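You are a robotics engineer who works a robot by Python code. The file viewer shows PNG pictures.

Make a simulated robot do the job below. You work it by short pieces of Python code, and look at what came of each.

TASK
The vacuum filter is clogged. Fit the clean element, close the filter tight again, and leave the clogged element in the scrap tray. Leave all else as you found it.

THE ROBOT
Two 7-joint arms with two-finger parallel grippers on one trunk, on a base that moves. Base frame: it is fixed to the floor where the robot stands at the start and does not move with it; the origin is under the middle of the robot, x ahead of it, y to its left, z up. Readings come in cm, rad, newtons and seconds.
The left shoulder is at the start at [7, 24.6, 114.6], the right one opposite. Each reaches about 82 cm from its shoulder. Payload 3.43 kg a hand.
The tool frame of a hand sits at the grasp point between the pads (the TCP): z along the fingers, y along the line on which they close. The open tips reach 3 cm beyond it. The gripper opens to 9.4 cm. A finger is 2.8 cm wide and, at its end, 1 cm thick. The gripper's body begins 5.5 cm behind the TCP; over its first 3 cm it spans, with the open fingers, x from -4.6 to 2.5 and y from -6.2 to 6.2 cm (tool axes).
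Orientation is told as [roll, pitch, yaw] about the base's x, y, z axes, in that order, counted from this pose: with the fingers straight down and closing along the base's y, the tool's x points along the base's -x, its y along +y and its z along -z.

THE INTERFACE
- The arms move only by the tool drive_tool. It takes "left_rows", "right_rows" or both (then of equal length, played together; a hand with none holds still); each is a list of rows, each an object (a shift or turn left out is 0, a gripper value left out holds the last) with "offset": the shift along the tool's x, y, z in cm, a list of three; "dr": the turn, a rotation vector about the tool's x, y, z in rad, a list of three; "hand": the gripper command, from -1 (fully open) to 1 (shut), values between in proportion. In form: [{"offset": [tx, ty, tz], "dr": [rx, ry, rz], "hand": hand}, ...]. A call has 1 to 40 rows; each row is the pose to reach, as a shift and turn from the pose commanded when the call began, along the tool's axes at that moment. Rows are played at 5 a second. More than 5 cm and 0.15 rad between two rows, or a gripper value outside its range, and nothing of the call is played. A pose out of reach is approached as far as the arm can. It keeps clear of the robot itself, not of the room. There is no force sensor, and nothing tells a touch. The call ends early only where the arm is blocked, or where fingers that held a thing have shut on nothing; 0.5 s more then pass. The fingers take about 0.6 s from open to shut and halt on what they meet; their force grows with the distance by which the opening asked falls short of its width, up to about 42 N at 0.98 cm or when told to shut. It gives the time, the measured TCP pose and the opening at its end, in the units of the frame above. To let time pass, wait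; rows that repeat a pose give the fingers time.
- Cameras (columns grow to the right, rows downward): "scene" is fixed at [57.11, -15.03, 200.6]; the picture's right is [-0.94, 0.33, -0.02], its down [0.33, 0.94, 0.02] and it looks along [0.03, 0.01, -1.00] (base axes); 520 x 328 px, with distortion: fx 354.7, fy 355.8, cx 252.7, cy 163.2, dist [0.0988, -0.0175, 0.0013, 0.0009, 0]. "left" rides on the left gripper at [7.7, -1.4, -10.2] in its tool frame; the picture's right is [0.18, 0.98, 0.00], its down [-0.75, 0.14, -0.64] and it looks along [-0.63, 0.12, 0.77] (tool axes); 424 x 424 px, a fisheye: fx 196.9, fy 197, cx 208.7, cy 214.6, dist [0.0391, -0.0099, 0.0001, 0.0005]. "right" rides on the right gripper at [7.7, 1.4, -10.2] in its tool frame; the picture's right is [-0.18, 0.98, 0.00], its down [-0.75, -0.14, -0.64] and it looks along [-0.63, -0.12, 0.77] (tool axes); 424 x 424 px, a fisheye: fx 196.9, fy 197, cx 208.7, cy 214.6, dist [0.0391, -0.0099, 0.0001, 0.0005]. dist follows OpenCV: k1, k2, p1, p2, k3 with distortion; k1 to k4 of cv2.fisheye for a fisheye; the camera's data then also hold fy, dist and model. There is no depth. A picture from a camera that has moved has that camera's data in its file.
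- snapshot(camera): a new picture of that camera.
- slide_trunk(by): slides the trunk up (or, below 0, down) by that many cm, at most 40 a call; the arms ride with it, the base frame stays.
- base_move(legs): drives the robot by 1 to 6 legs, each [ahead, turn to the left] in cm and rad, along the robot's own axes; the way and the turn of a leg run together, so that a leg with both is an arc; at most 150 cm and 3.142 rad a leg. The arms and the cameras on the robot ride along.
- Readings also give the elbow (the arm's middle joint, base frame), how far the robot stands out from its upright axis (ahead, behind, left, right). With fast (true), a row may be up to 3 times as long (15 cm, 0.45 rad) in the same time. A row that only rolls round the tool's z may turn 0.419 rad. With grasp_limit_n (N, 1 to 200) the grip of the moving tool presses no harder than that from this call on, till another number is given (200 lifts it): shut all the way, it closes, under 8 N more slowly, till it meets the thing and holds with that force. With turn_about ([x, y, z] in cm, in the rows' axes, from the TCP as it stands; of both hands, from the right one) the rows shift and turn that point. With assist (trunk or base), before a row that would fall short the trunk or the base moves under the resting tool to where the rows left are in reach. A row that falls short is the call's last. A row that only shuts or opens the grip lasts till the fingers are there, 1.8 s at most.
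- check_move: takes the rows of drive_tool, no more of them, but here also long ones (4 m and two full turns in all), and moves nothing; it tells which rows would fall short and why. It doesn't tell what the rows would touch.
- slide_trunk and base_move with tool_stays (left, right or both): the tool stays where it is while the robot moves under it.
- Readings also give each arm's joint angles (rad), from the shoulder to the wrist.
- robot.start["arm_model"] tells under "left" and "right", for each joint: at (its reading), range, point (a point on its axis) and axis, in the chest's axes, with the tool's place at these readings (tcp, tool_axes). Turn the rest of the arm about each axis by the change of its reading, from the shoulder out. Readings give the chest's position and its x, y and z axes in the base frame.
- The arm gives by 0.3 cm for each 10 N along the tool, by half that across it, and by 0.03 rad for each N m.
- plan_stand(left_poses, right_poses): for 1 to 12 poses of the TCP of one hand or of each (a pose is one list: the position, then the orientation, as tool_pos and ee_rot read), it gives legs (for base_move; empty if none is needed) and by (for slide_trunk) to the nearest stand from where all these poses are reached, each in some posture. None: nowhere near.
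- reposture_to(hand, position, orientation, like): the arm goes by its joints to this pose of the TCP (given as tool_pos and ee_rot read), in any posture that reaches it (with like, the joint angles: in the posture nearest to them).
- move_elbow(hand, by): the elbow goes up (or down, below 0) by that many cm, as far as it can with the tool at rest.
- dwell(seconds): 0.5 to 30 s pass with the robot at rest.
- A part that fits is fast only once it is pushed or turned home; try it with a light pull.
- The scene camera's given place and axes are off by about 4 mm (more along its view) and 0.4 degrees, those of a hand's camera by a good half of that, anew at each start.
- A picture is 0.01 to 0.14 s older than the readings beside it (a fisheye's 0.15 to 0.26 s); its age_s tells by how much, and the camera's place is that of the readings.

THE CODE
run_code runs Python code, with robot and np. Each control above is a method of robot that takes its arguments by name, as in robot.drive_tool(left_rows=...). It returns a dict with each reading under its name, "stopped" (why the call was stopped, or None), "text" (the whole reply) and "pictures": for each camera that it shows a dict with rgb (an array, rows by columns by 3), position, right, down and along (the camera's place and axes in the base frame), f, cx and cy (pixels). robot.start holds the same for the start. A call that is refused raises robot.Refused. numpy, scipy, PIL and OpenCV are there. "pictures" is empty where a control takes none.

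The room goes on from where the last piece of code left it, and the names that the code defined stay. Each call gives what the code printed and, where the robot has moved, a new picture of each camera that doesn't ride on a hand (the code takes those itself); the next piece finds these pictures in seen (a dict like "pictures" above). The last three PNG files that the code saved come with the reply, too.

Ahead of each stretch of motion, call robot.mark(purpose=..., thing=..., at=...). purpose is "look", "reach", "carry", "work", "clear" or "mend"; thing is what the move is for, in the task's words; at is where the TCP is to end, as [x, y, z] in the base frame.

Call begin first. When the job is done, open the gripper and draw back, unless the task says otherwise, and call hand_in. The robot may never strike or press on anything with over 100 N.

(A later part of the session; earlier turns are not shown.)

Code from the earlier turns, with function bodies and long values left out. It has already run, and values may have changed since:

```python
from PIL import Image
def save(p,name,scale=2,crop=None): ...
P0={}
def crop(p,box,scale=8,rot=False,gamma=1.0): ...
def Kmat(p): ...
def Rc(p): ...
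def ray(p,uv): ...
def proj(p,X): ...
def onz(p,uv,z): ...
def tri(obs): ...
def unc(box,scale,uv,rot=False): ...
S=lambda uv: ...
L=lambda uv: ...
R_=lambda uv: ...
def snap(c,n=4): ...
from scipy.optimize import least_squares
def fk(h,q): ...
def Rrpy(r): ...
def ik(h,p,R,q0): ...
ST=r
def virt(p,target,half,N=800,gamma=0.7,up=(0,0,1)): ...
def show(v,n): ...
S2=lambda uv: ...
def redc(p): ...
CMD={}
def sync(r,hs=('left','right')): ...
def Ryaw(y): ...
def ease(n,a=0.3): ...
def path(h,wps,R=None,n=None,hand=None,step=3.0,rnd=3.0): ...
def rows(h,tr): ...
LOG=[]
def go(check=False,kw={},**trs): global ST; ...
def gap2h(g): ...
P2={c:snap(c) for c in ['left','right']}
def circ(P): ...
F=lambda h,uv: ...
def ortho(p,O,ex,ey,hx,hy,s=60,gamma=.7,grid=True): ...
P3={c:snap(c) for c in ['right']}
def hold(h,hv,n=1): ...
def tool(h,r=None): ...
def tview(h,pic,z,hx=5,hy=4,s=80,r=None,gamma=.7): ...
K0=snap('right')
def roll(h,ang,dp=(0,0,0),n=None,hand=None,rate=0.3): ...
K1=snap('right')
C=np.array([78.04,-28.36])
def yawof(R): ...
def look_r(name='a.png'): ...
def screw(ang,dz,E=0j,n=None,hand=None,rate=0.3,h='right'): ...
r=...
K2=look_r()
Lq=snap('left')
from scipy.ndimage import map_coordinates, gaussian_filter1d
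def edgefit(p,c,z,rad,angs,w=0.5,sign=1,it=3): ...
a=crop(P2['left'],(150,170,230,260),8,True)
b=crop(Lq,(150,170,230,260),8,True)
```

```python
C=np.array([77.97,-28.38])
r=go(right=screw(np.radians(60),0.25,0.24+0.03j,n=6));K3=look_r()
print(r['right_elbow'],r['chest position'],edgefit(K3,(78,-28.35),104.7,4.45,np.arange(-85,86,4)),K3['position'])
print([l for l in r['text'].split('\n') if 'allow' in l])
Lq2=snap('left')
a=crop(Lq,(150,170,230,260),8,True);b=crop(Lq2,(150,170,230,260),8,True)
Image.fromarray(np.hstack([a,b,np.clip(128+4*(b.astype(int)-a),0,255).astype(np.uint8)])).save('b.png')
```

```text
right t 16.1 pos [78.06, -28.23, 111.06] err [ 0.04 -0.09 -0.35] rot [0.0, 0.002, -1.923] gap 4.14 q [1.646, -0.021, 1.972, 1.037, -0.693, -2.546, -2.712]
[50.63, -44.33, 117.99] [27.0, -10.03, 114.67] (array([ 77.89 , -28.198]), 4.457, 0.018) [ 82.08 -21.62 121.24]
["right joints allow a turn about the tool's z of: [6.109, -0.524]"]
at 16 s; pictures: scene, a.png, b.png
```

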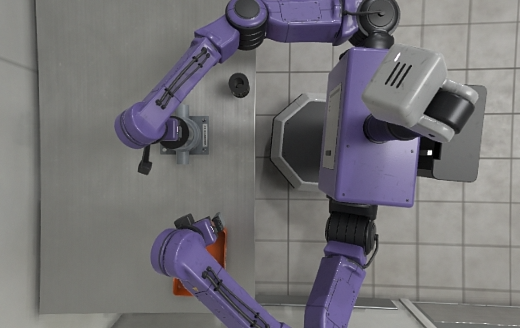

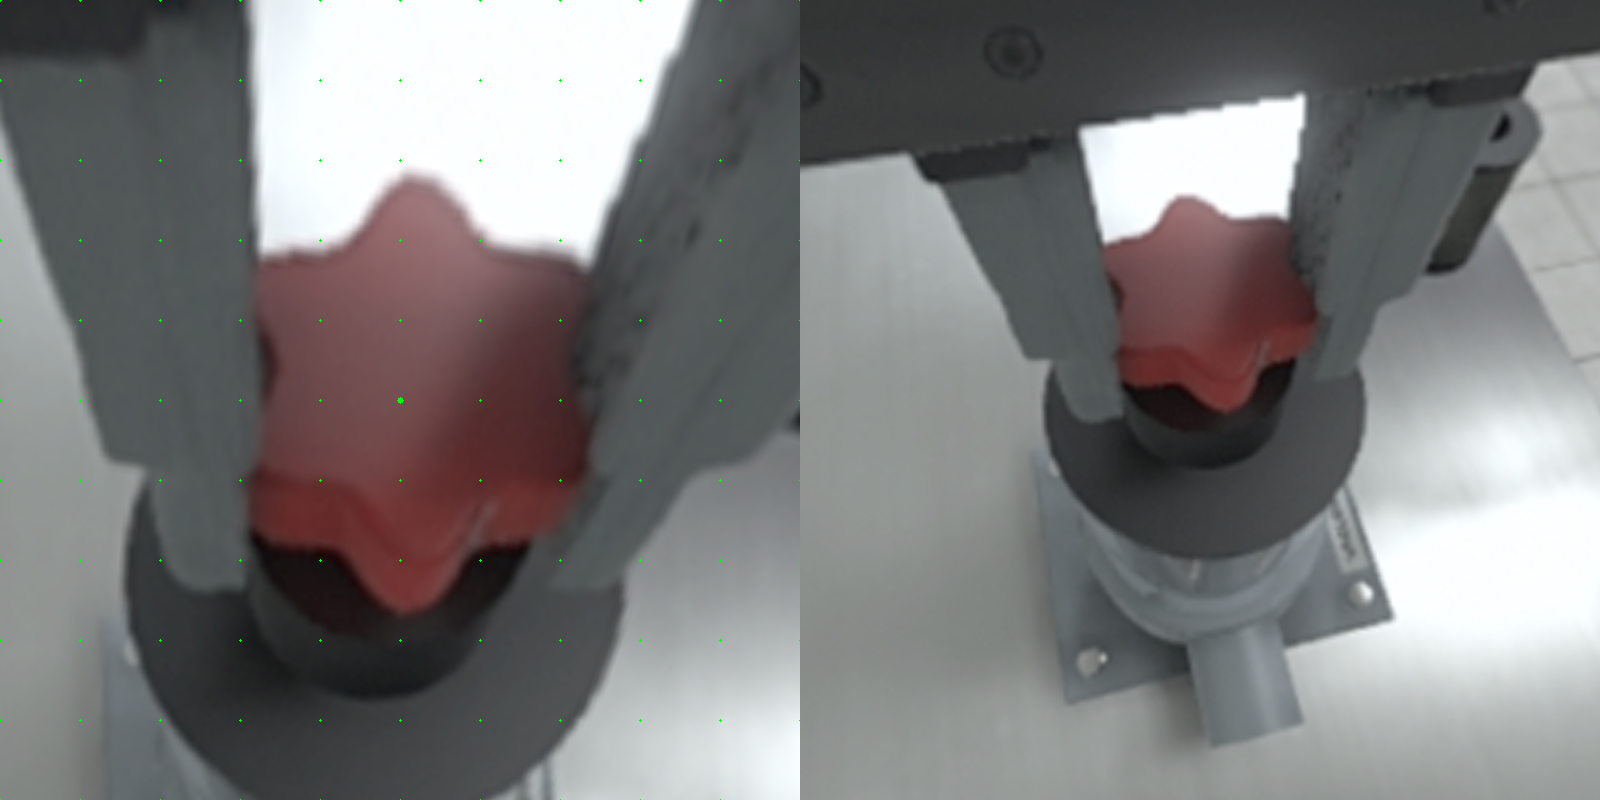

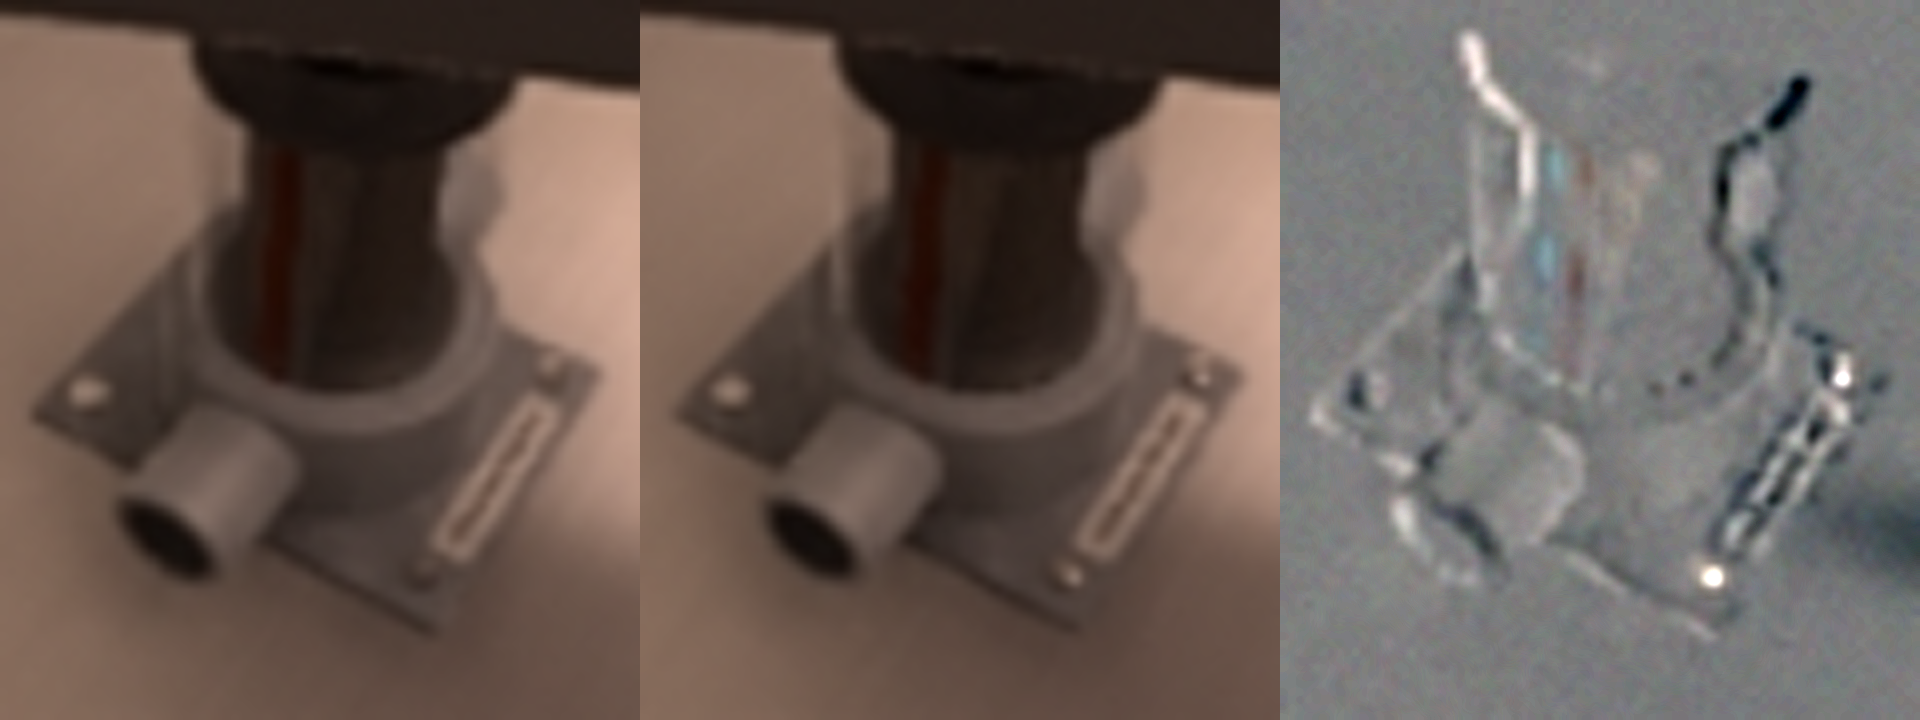

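```python
TURN=360
def regrip(ang,z,open_gap=6.2):
    p=CMD['right'][0].copy()
    tr=[(np.r_[p[:2],z],np.zeros(3),None),(np.r_[p[:2],z],np.zeros(3),gap2h(open_gap))]
    n=int(np.ceil(abs(ang)/0.32))
    tr+=[(np.r_[C,z],np.array([0,0,-ang*s]),None) for s in ease(n,.2)]
    tr+=[(tr[-1][0],tr[-1][1],1)]
    return go(right=tr)
def lidd(K):
    c,rad,e=edgefit(K,(78,-28.35),104.7,4.45,np.arange(-85,86,4));return c,round((K['position'][2]-104.7)*4.47/rad,2),e
r=regrip(np.radians(-300),111.1)
K4=snap('right');print(lidd(K4))
if not r['stopped'] and abs(r['right_finger_gap']-4.14)<.15:
    r=go(right=screw(np.radians(300),0.45));TURN+=300
K5=look_r();print(lidd(K5),r['right_elbow'],r['chest position'])
print([l for l in r['text'].split('\n') if 'allow' in l])
```

```text
right t 21.4 pos [77.99, -28.59, 111.09] err [ 0.02 -0.21 -0.01] rot [-0.001, 0.001, -0.877] gap 4.14 q [2.36, -0.18, 0.731, 1.037, 0.12, -1.681, 1.696]
(array([ 77.687, -28.528]), np.float64(16.43), 0.017)
right t 25.5 pos [77.91, -28.48, 111.18] err [-0.06 -0.1  -0.37] rot [-0.002, 0.003, -1.925] gap 4.14 q [1.66, -0.009, 1.953, 1.04, -0.677, -2.532, -2.724]
(array([ 77.974, -28.079]), np.float64(16.63), 0.022) [50.79, -44.66, 118.11] [26.99, -10.07, 114.69]
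["right joints allow a turn about the tool's z of: [6.109, -0.524]"]
at 25 s; pictures: scene, a.png
```

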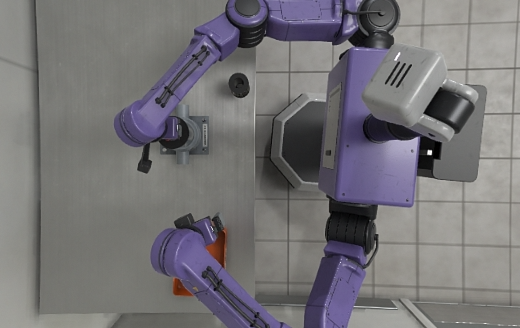

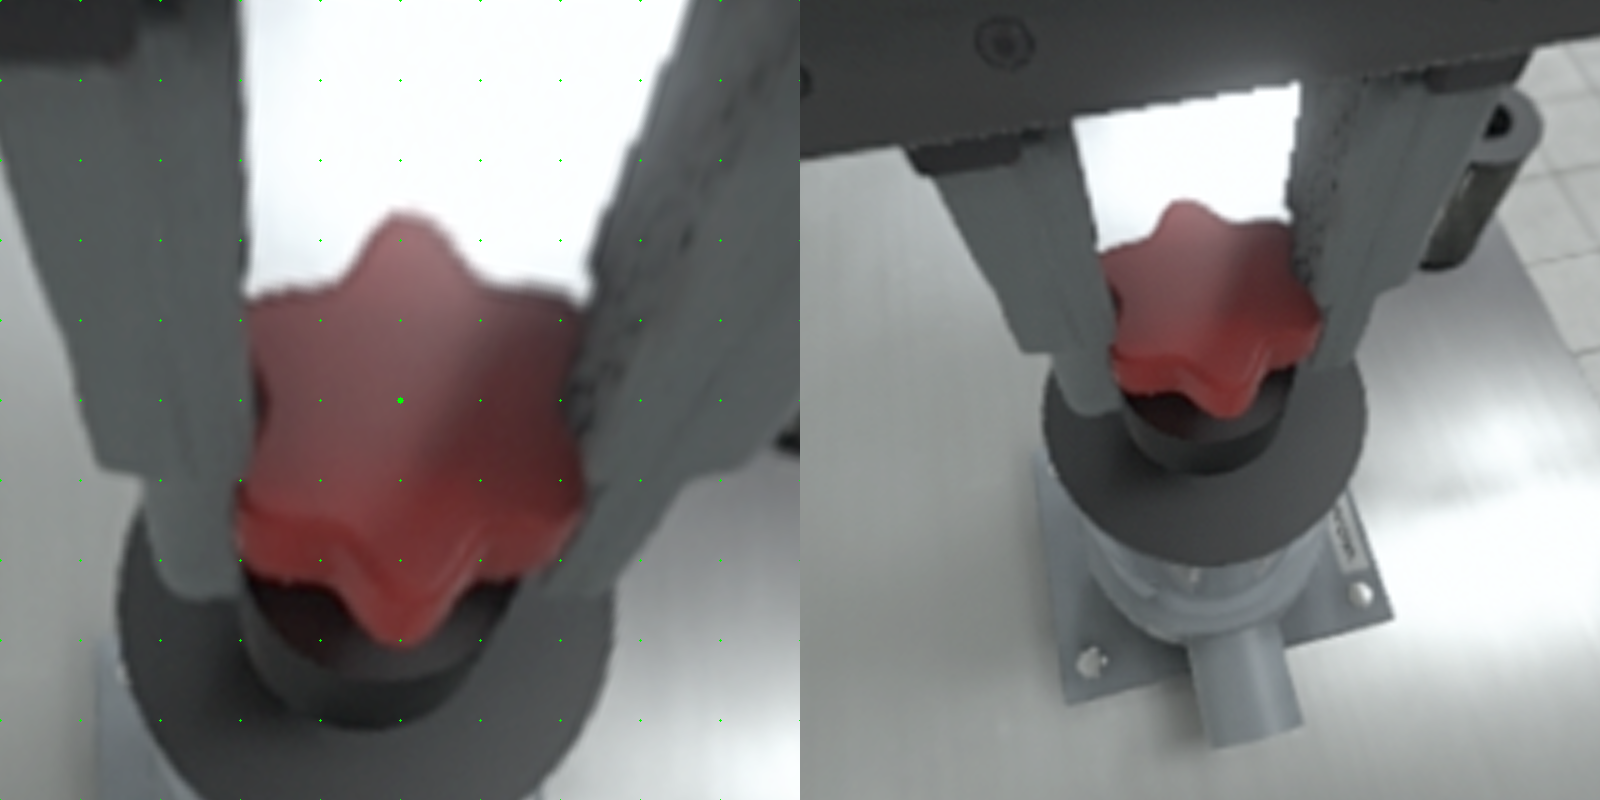

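```python
print(CMD['right'][0])
r=regrip(np.radians(-300),111.2)
K4=snap('right');print(lidd(K4))
if not r['stopped'] and abs(r['right_finger_gap']-4.14)<.15:
    r=go(right=screw(np.radians(300),0.45));TURN+=300
K6=look_r();print(lidd(K6),r['right_elbow'],r['chest position'])
```

```text
[ 77.97 -28.38 111.55]
right t 30.7 pos [78.1, -28.7, 111.19] err [ 0.13 -0.32 -0.01] rot [-0.001, 0.003, -0.881] gap 4.14 q [2.354, -0.176, 0.738, 1.03, 0.113, -1.688, 1.703]
(array([ 77.829, -28.524]), np.float64(16.59), 0.017)
right t 34.7 pos [77.87, -28.61, 111.37] err [-0.1  -0.23 -0.28] rot [-0.003, -0.001, -1.928] gap 4.14 q [1.669, -0.01, 1.948, 1.031, -0.668, -2.538, -2.721]
(array([ 77.811, -28.168]), np.float64(16.72), 0.018) [50.72, -44.38, 118.49] [26.9, -10.28, 114.61]
at 35 s; pictures: scene, a.png
```

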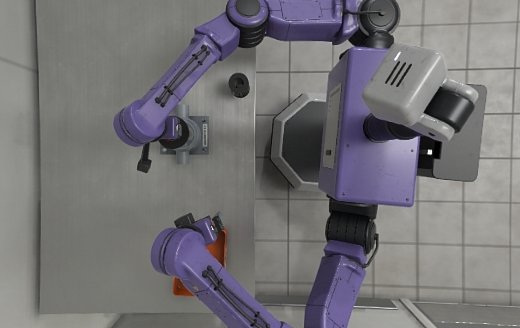

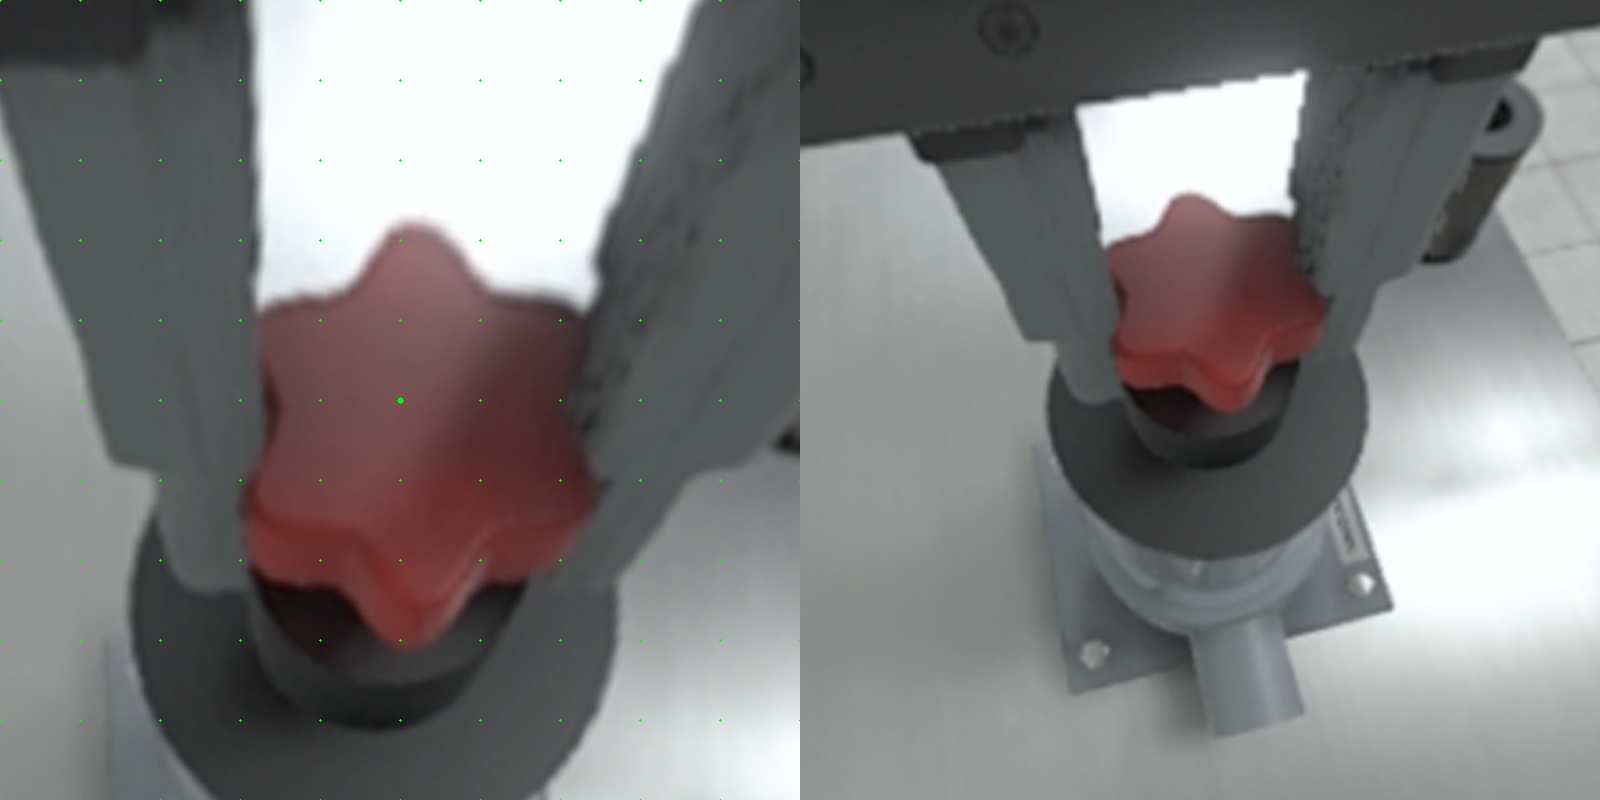

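```python
C=np.array([78.0,-28.45])
r=regrip(np.radians(-300),111.3)
K4=snap('right');print(lidd(K4))
if not r['stopped'] and abs(r['right_finger_gap']-4.14)<.15:
    r=go(right=screw(np.radians(300),0.5));TURN+=300
K7=look_r();print(lidd(K7),r['right_elbow'],r['chest position'])
```

```text
right t 40.0 pos [78.05, -28.63, 111.31] err [ 0.05 -0.18  0.01] rot [0.002, -0.001, -0.883] gap 4.16 q [2.358, -0.178, 0.733, 1.03, 0.119, -1.686, 1.702]
(array([ 77.781, -28.555]), np.float64(16.6), 0.018)
right t 44.0 pos [77.9, -28.54, 111.43] err [-0.1  -0.09 -0.37] rot [0.0, -0.003, -1.929] gap 4.13 q [1.655, -0.017, 1.972, 1.03, -0.674, -2.567, -2.698]
(array([ 77.786, -28.228]), np.float64(16.75), 0.017) [50.95, -44.12, 118.11] [26.93, -10.12, 114.63]
at 44 s; pictures: scene, a.png
```

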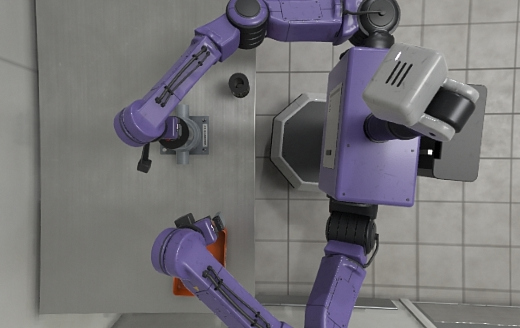

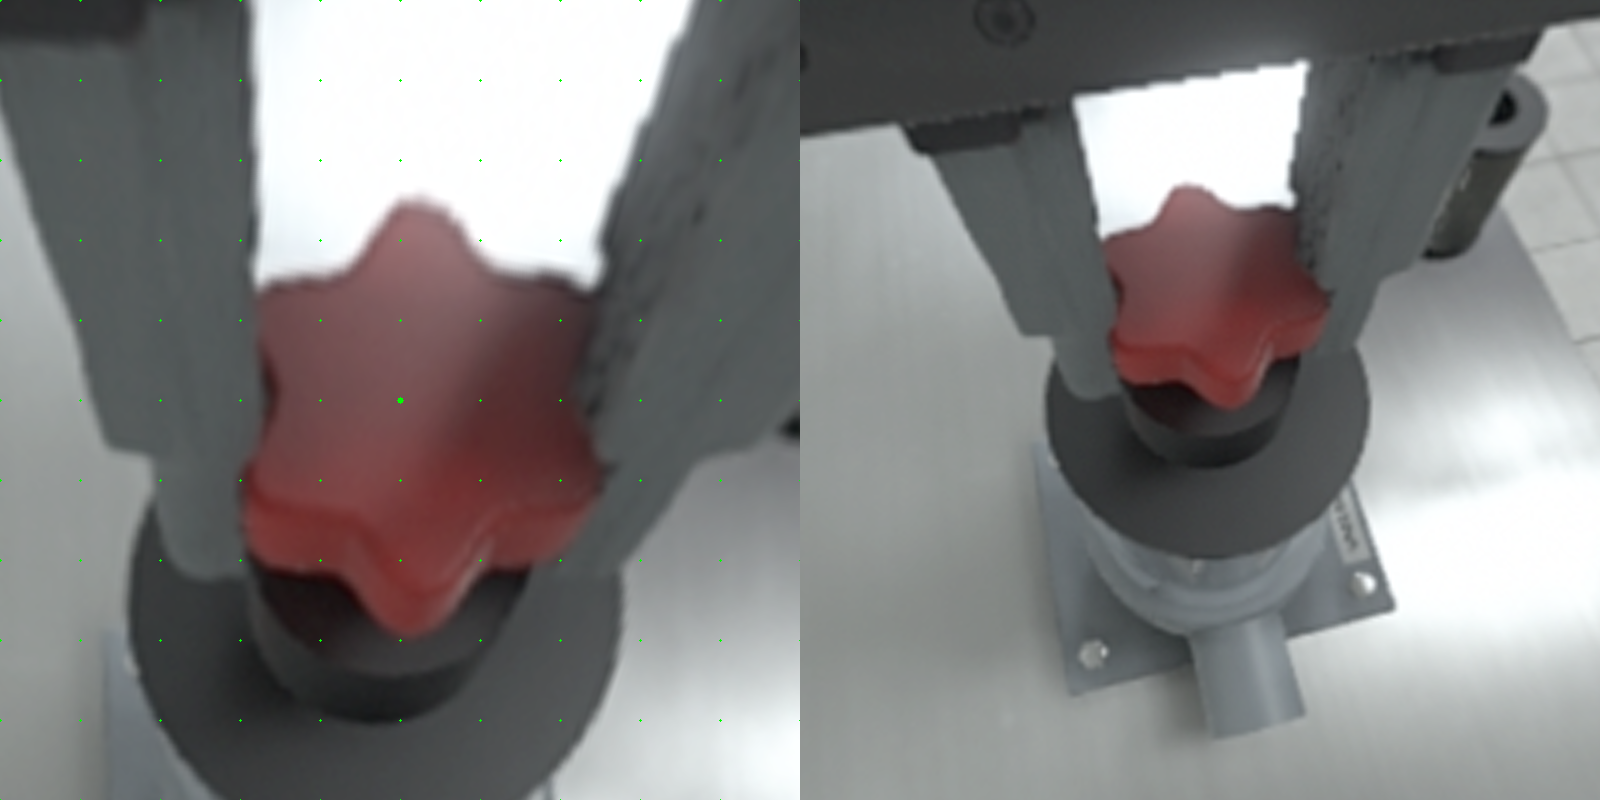

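```python
r=regrip(np.radians(-300),111.42)
K4=snap('right');print(lidd(K4))
if not r['stopped'] and abs(r['right_finger_gap']-4.14)<.15:
    r=go(right=screw(np.radians(300),0.5));TURN+=300
K8=look_r();print(lidd(K8),r['right_elbow'],r['chest position'],TURN)
```

```text
right t 49.3 pos [78.08, -28.61, 111.33] err [ 0.08 -0.16 -0.09] rot [0.001, 0.005, -0.875] gap 4.13 q [2.342, -0.164, 0.763, 1.023, 0.093, -1.7, 1.714]
(array([ 77.752, -28.527]), np.float64(16.76), 0.017)
right t 53.4 pos [77.99, -28.78, 112.04] err [-0.01 -0.33  0.12] rot [0.0, 0.002, -1.924] gap 4.13 q [1.669, -0.016, 1.972, 1.021, -0.663, -2.566, -2.71]
(array([ 77.839, -28.18 ]), np.float64(17.5), 0.018) [51.16, -44.5, 118.66] [26.96, -10.16, 114.65] 1560
at 53 s; pictures: scene, a.png
```

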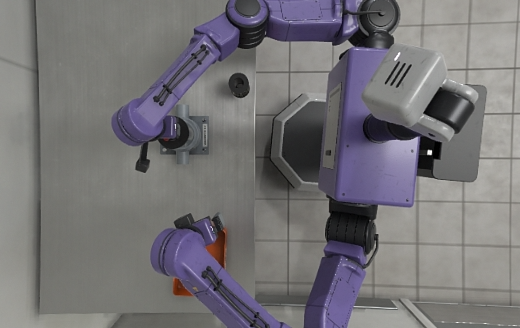

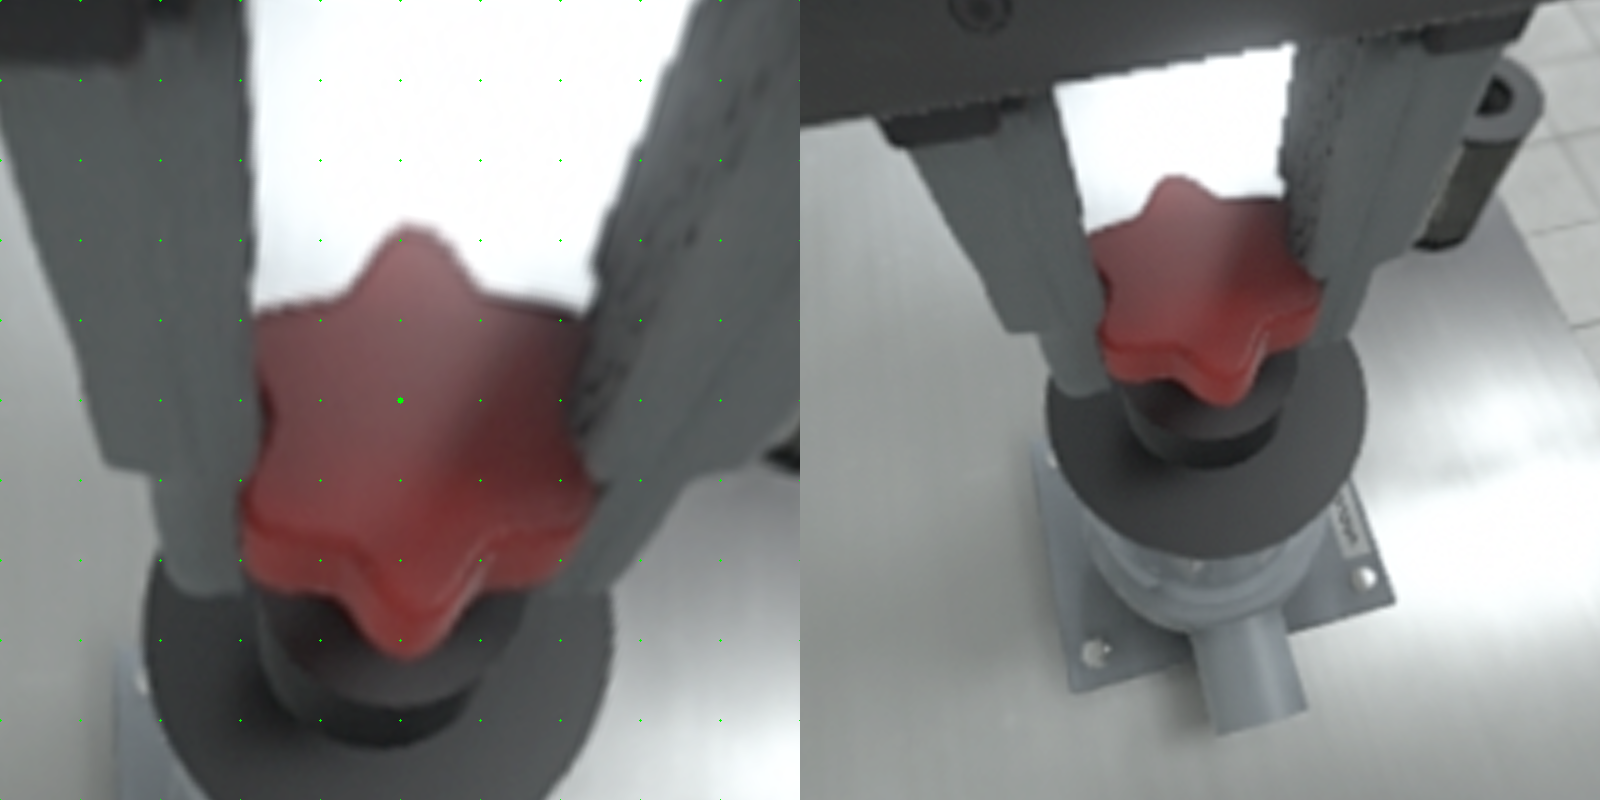

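```python
KFREE=ST
robot.mark(purpose="carry",thing="filter's star knob",at=[78,-28.7,117])
r=go(right=path('right',[CMD['right'][0]+[0,0,5]],n=5))
K9=look_r()
show(virt(K9,[78,-28.4,108],5),'b.png')
```

```text
right t 54.7 pos [78.14, -28.84, 116.89] err [ 0.14 -0.39 -0.03] rot [-0.002, 0.0, -1.926] gap 4.13 q [1.812, -0.061, 1.927, 0.881, -0.508, -2.627, -2.71]
at 55 s; pictures: scene, a.png, b.png
```

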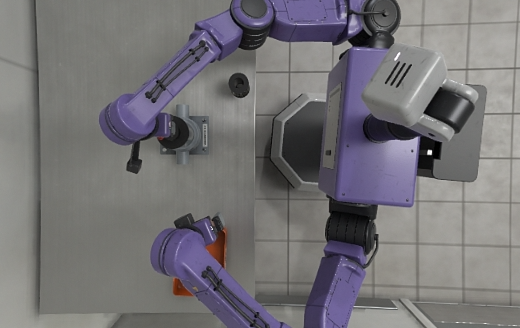

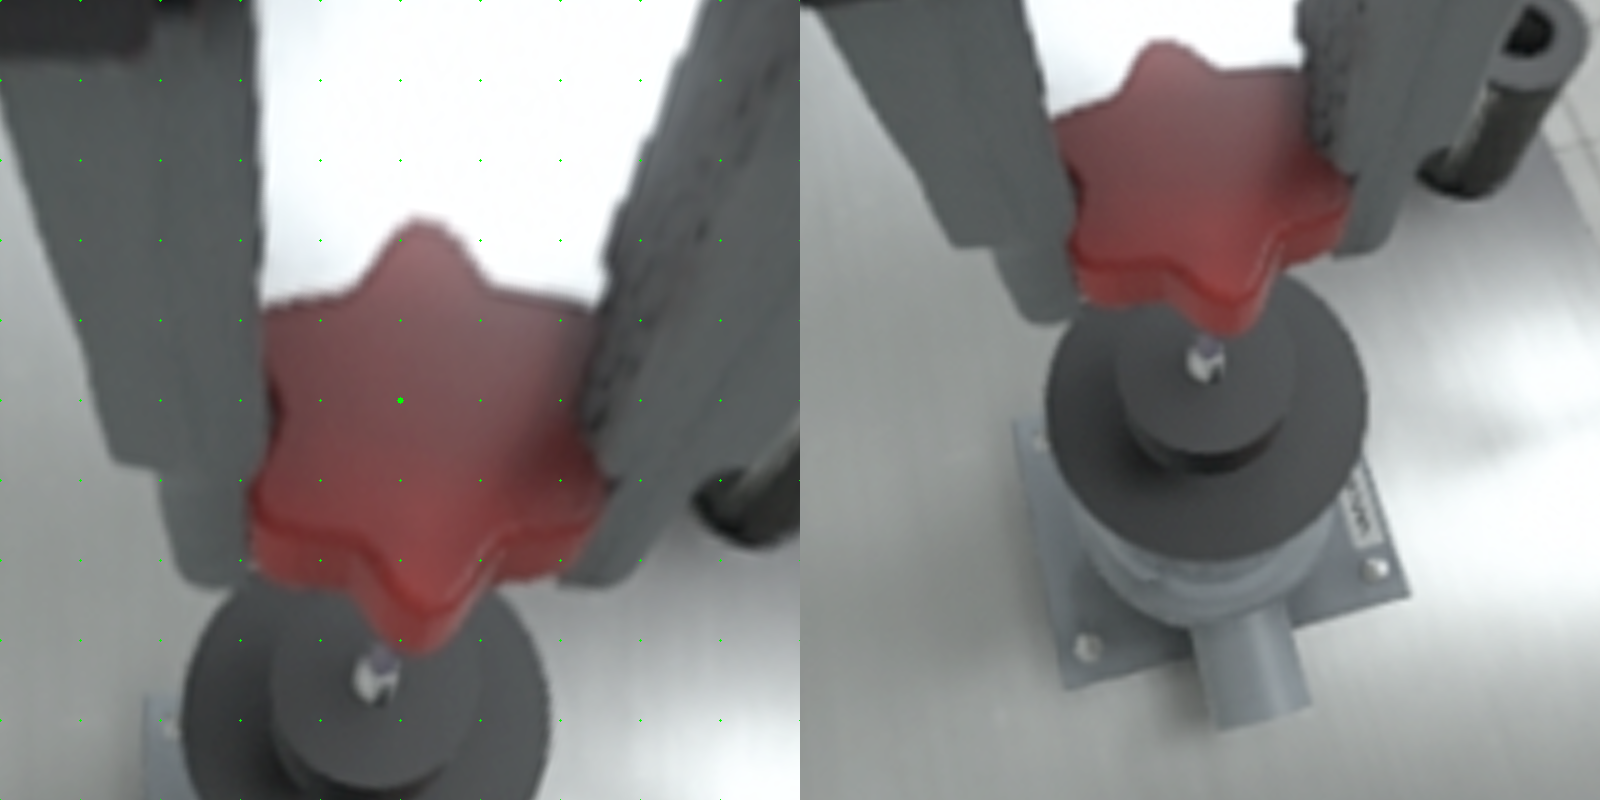

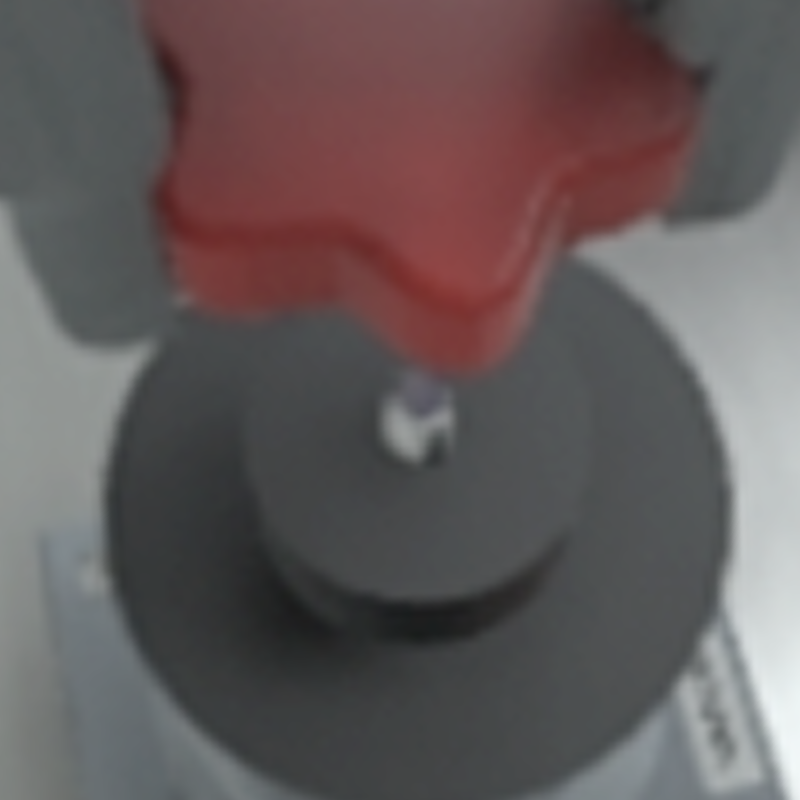

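```python
K9r=ST
CMD['right']=(np.array([78.1,-28.8,116.92]),CMD['right'][1])
CMD['left']=(np.mean([x['left_tool_pos'] for x in LOG[-4:]],0),Rrpy(np.mean([x['left_ee_rot'] for x in LOG[-6:]],0)))
print(CMD['left'][0],[x['left_tool_pos'] for x in LOG[-4:]])
tr=path('right',[[77,-45,118],[73.5,-57,113]],Ryaw(np.radians(160)),n=16,rnd=8)
tl=path('left',[[77.8,-22,119],[78.0,-28.4,114]],Ryaw(-1.5),n=13,rnd=8,hand=(-1,gap2h(7)))
tl=[(CMD['left'][0],np.zeros(3),None)]*3+tl
print([round(np.linalg.norm(a[0]-b[0])) for a,b in zip(tl,tr)])
go(check=True,left=tl,right=tr)
```

```text
[ 76.6     -3.7125 120.3025] [[76.5, -3.76, 120.32], [76.66, -3.69, 120.28], [76.62, -3.69, 120.3], [76.62, -3.71, 120.31]]
[26, 26, 28, 29, 31, 31, 31, 31, 31, 31, 30, 30, 29, 29, 29, 29]
every row is in reach
at 55 s; pictures: scene
```

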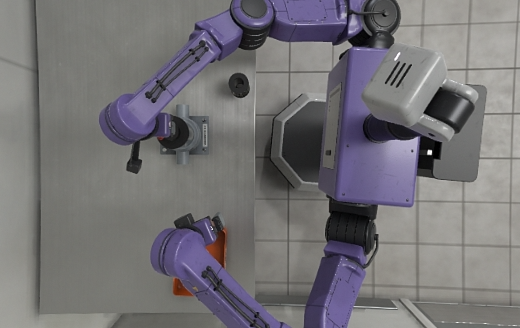

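```python
robot.mark(purpose="reach",thing="filter cover",at=[78.0,-28.4,114])
r=go(left=tl,right=tr);print(r['left_elbow'],r['right_elbow'],r['chest position'])
def both():
    P={h:snap(h) for h in ('left','right')};P['r']=ST;return P
def full(P,n='a.png'): Image.fromarray(np.hstack([crop(P[h],(0,0,424,424),2,True,0.8) for h in ('left','right')])).save(n)
P4=both();full(P4)
VL4=virt(P4['left'],[78,-28.4,106],6);VR4=virt(P4['right'],[78,-28.4,102],13)
show(VL4,'b.png');show(VR4,'c.png')
for z in (104.4,104.7,105): print(z,edgefit(P4['left'],(78,-28.35),z,4.45,np.arange(-100,101,4),w=.8))
```

```text
left t 58.4 pos [77.8, -28.36, 113.99] err [-0.2   0.04 -0.01] rot [-0.006, -0.003, -1.503] gap 7.12 q [2.248, 0.208, 1.101, 1.234, -0.246, -1.878, 0.375]
right t 58.4 pos [73.31, -56.89, 112.99] err [-0.19  0.11 -0.01] rot [-0.004, 0.001, 2.792] gap 4.13 q [1.908, 0.55, 1.518, 1.047, -0.543, -2.292, -1.859]
[66.33, 3.07, 131.81] [41.02, -56.83, 123.0] [26.96, -10.2, 114.63]
104.4 (array([ 78.204, -29.045]), 4.621, 0.023)
104.7 (array([ 78.17 , -28.929]), 4.556, 0.022)
105 (array([ 78.14 , -28.801]), 4.481, 0.024)
at 58 s; pictures: scene, a.png, b.png, c.png
```

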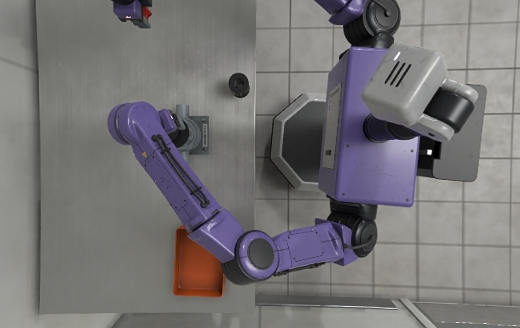

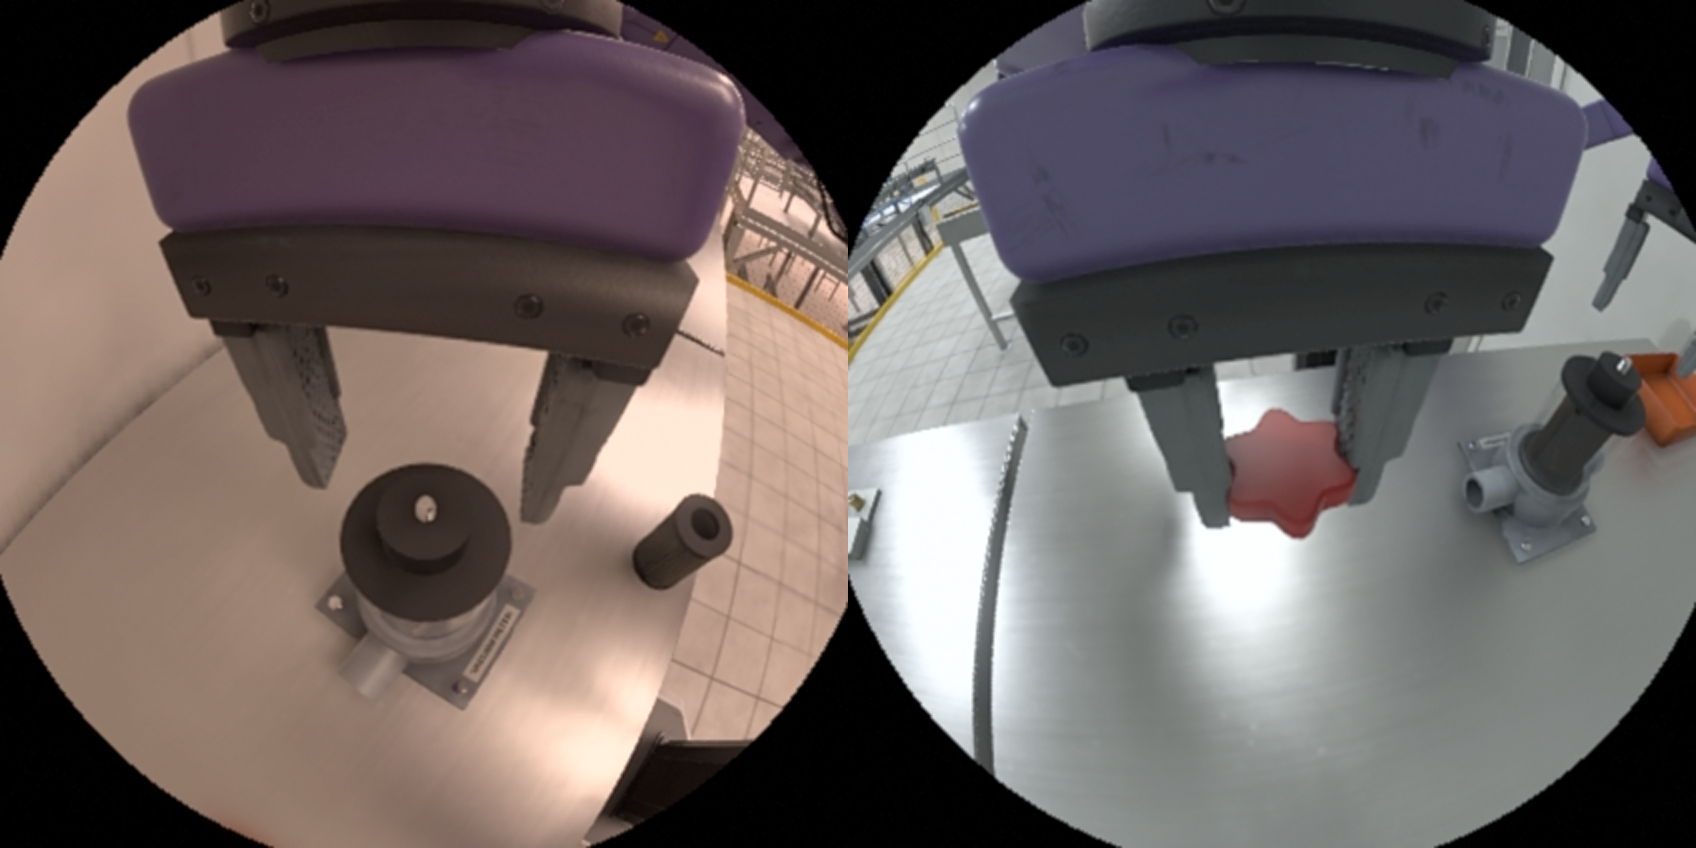

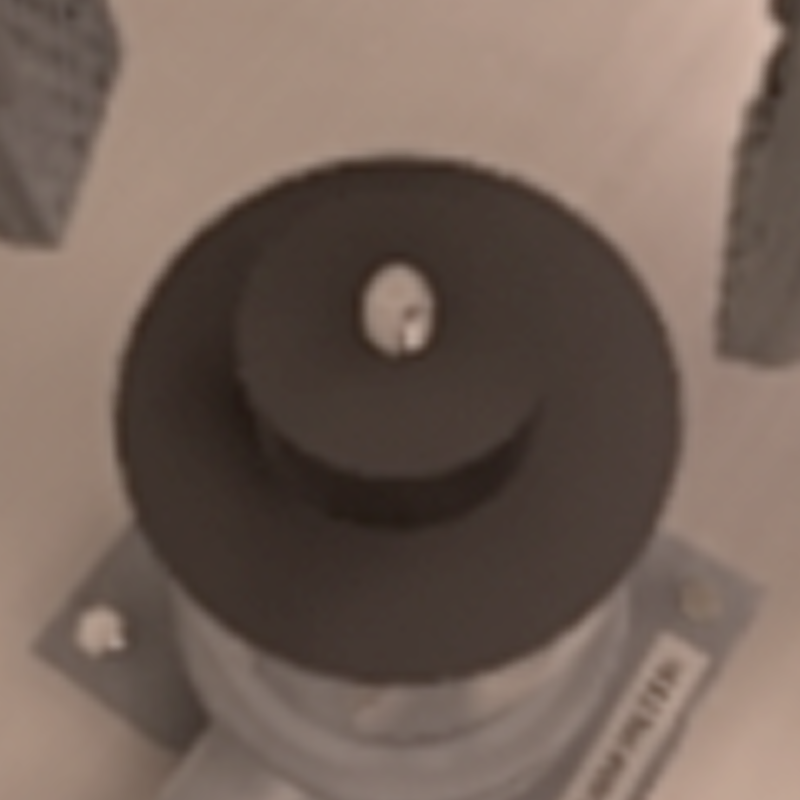

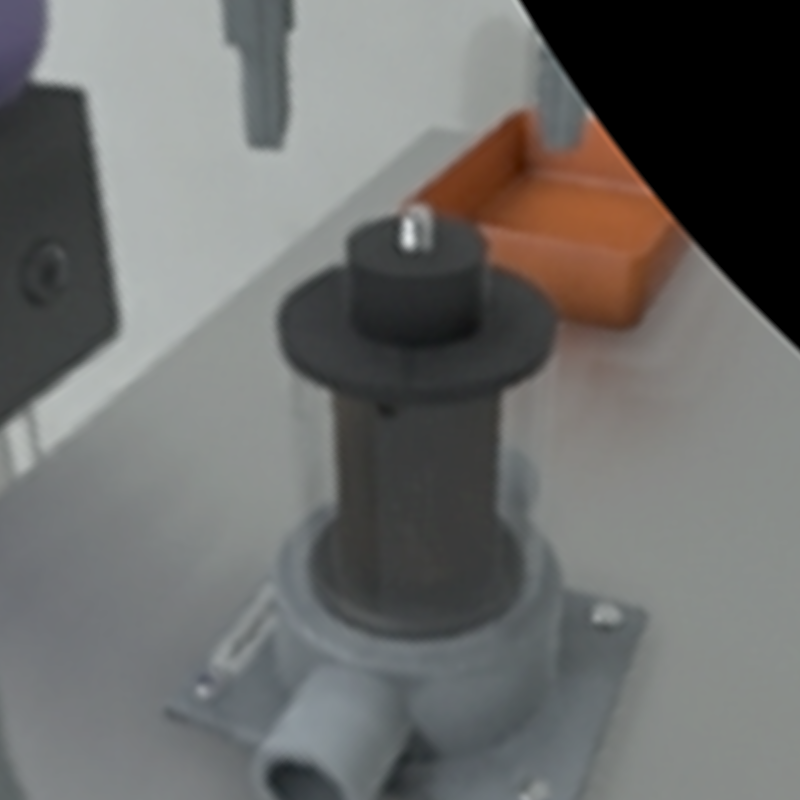

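```python
def zat(p,uv,c=(78,-28.45),near=0):
    o,d=ray(p,uv);hd=np.linalg.norm(d[:2]);t=((np.array(c)-o[:2])@d[:2]/hd-near)/hd;return (o+d*t).round(2)
for n,uv,near in [('tip',(417,208),0),('boss top',(417,244),0),('boss foot',(417,343),2.15),('lid top',(417,318),0),('lid under',(417,400),4.45),('seat',(417,565),0),('fingertip',(266,149),1.3)]: print(n,zat(VR4,uv,near=near))
print('tip',tri([(VR4,(417,211)),(VL4,(398,287))]),'boss',tri([(VR4,(417,244)),(VL4,(398,325))]))
print('plate',tri([(VR4,(648,609)),(VL4,(30,650))]))
EL4=virt(P4['left'],[57.2,-36.3,95],7,600);show(EL4,'a.png')
for z in (98.5,99,99.5): print(z,edgefit(P4['left'],(57.3,-36.3),z,2.8,np.arange(95,266,5),w=.9), edgefit(P0['scene'],(56.5,-36.6),z,2.8,np.arange(95,266,5),w=.9))
```

```text
tip [ 78.5  -28.43 108.76]
boss top [ 78.51 -28.43 107.6 ]
boss foot [ 78.64 -30.57 105.43]
lid top [ 78.53 -28.43 105.07]
lid under [ 78.76 -32.87 104.92]
seat [ 78.61 -28.42  95.03]
fingertip [ 74.5  -30.41 111.24]
tip (array([ 78.33, -28.8 , 108.81]), [0.19, 0.19]) boss (array([ 78.33, -28.77, 107.74]), [0.2, 0.2])
plate (array([ 87.32, -25.51,  90.65]), [0.26, 0.26])
98.5 (array([ 56.746, -36.809]), 2.867, 0.001) (array([ 56.116, -36.691]), 2.836, 0.029)
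99 (array([ 57.125, -36.498]), 2.815, 0.0) (array([ 56.124, -36.583]), 2.824, 0.026)
99.5 (array([ 57.501, -36.187]), 2.761, 0.0) (array([ 56.13 , -36.485]), 2.807, 0.025)
at 58 s; pictures: a.png
```

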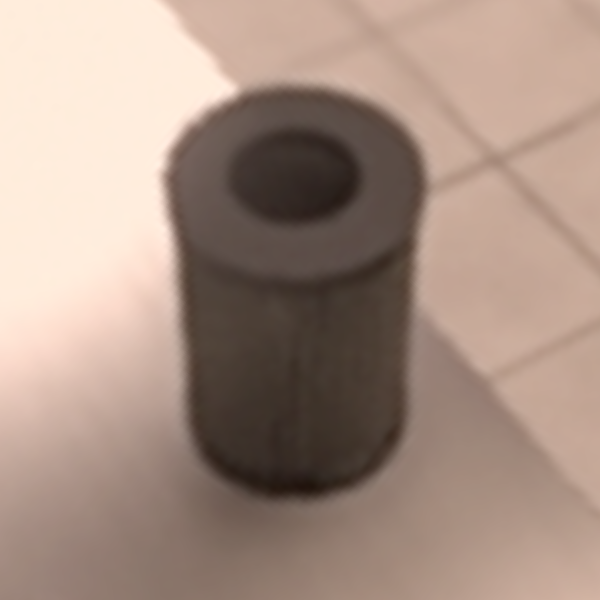

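```python
CMD['left']=(np.array([77.83,-28.38,114.0]),Rrpy([-0.004,-0.002,-1.502]))
robot.mark(purpose="reach",thing="filter cover",at=[77.92,-28.47,108.55])
t=path('left',[[77.92,-28.47,108.55]],Ryaw(-1.5),n=5,hand=(gap2h(7),gap2h(6)))
t+=[(t[-1][0],t[-1][1],1)]
r=go(left=t)
P5=both()
Image.fromarray(np.hstack([tview('left',P5['left'],1.1,hy=5,gamma=.5),virt(P5['right'],[78,-28.4,102],13)['rgb']])).save('a.png')
print(edgefit(P5['left'],(78,-28.6),105,4.45,np.arange(-85,86,4),w=.8))
```

```text
left t 60.6 pos [77.88, -28.54, 108.6] err [-0.04 -0.07  0.05] rot [-0.003, 0.002, -1.499] gap 4.0 q [2.178, 0.232, 1.086, 1.325, -0.379, -1.742, 0.358]
(array([ 78.018, -28.613]), 4.466, 0.028)
at 61 s; pictures: scene, a.png
```

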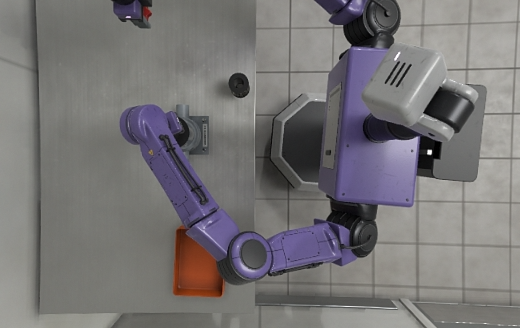

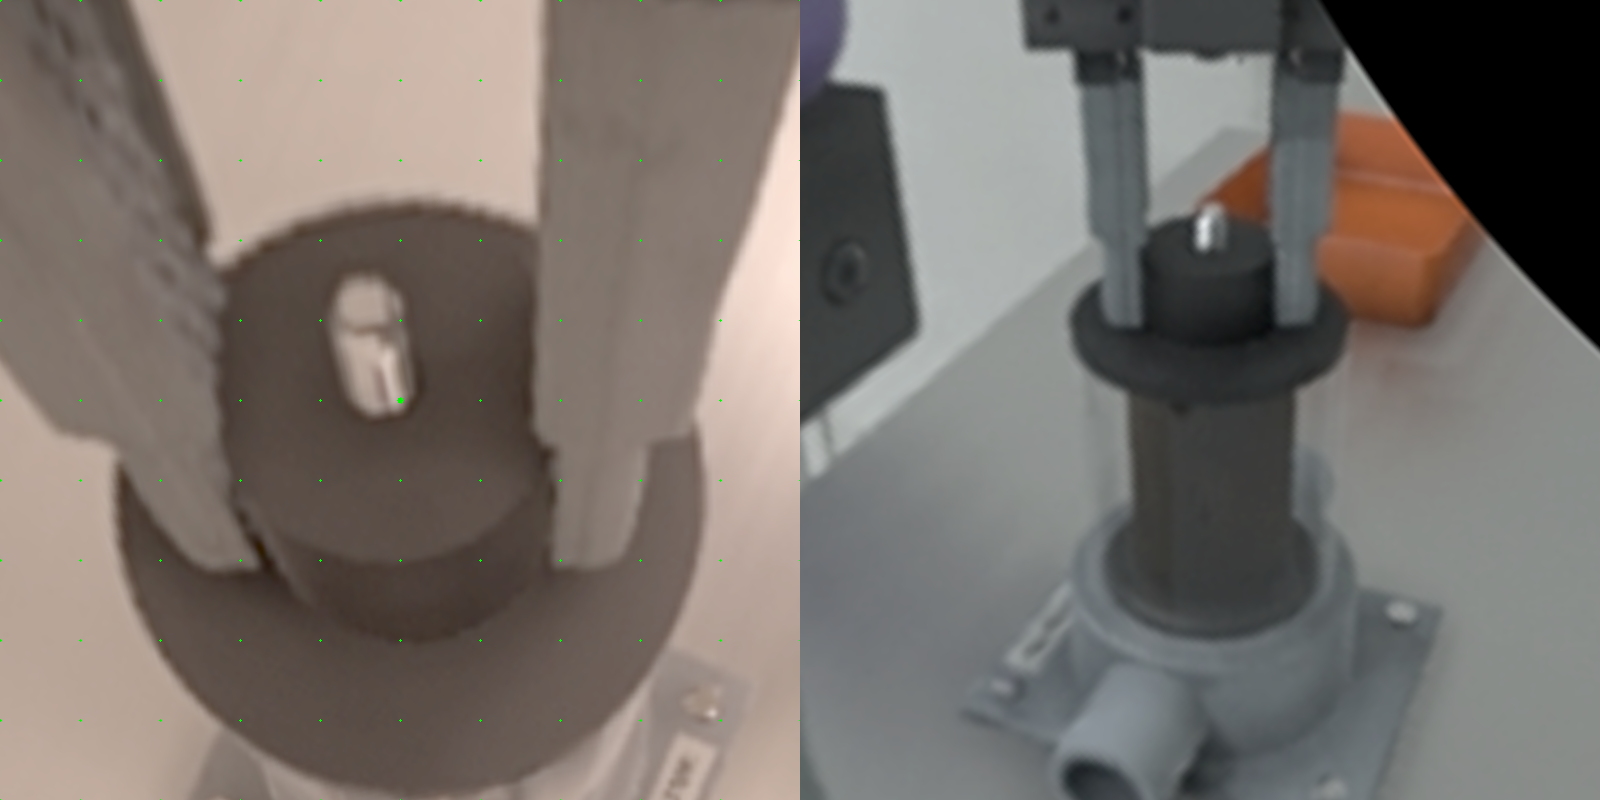

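```python
COVER_SEAT=CMD['left'][0].copy()
robot.mark(purpose="carry",thing="filter cover",at=[77.92,-28.47,113])
r=go(left=path('left',[COVER_SEAT+[0,0,4.5]],n=7))
def sidev(P,z=1.1,tz=104,name='a.png'):
    Image.fromarray(np.hstack([virt(P['left'],[78,-28.4,tz],11)['rgb'],virt(P['right'],[78,-28.4,tz],13)['rgb']])).save(name)
P6=both();sidev(P6)
```

```text
left t 62.4 pos [77.91, -28.55, 113.0] err [-0.01 -0.08 -0.05] rot [-0.003, 0.003, -1.499] gap 4.0 q [2.243, 0.201, 1.089, 1.241, -0.262, -1.855, 0.368]
at 62 s; pictures: scene, a.png
```

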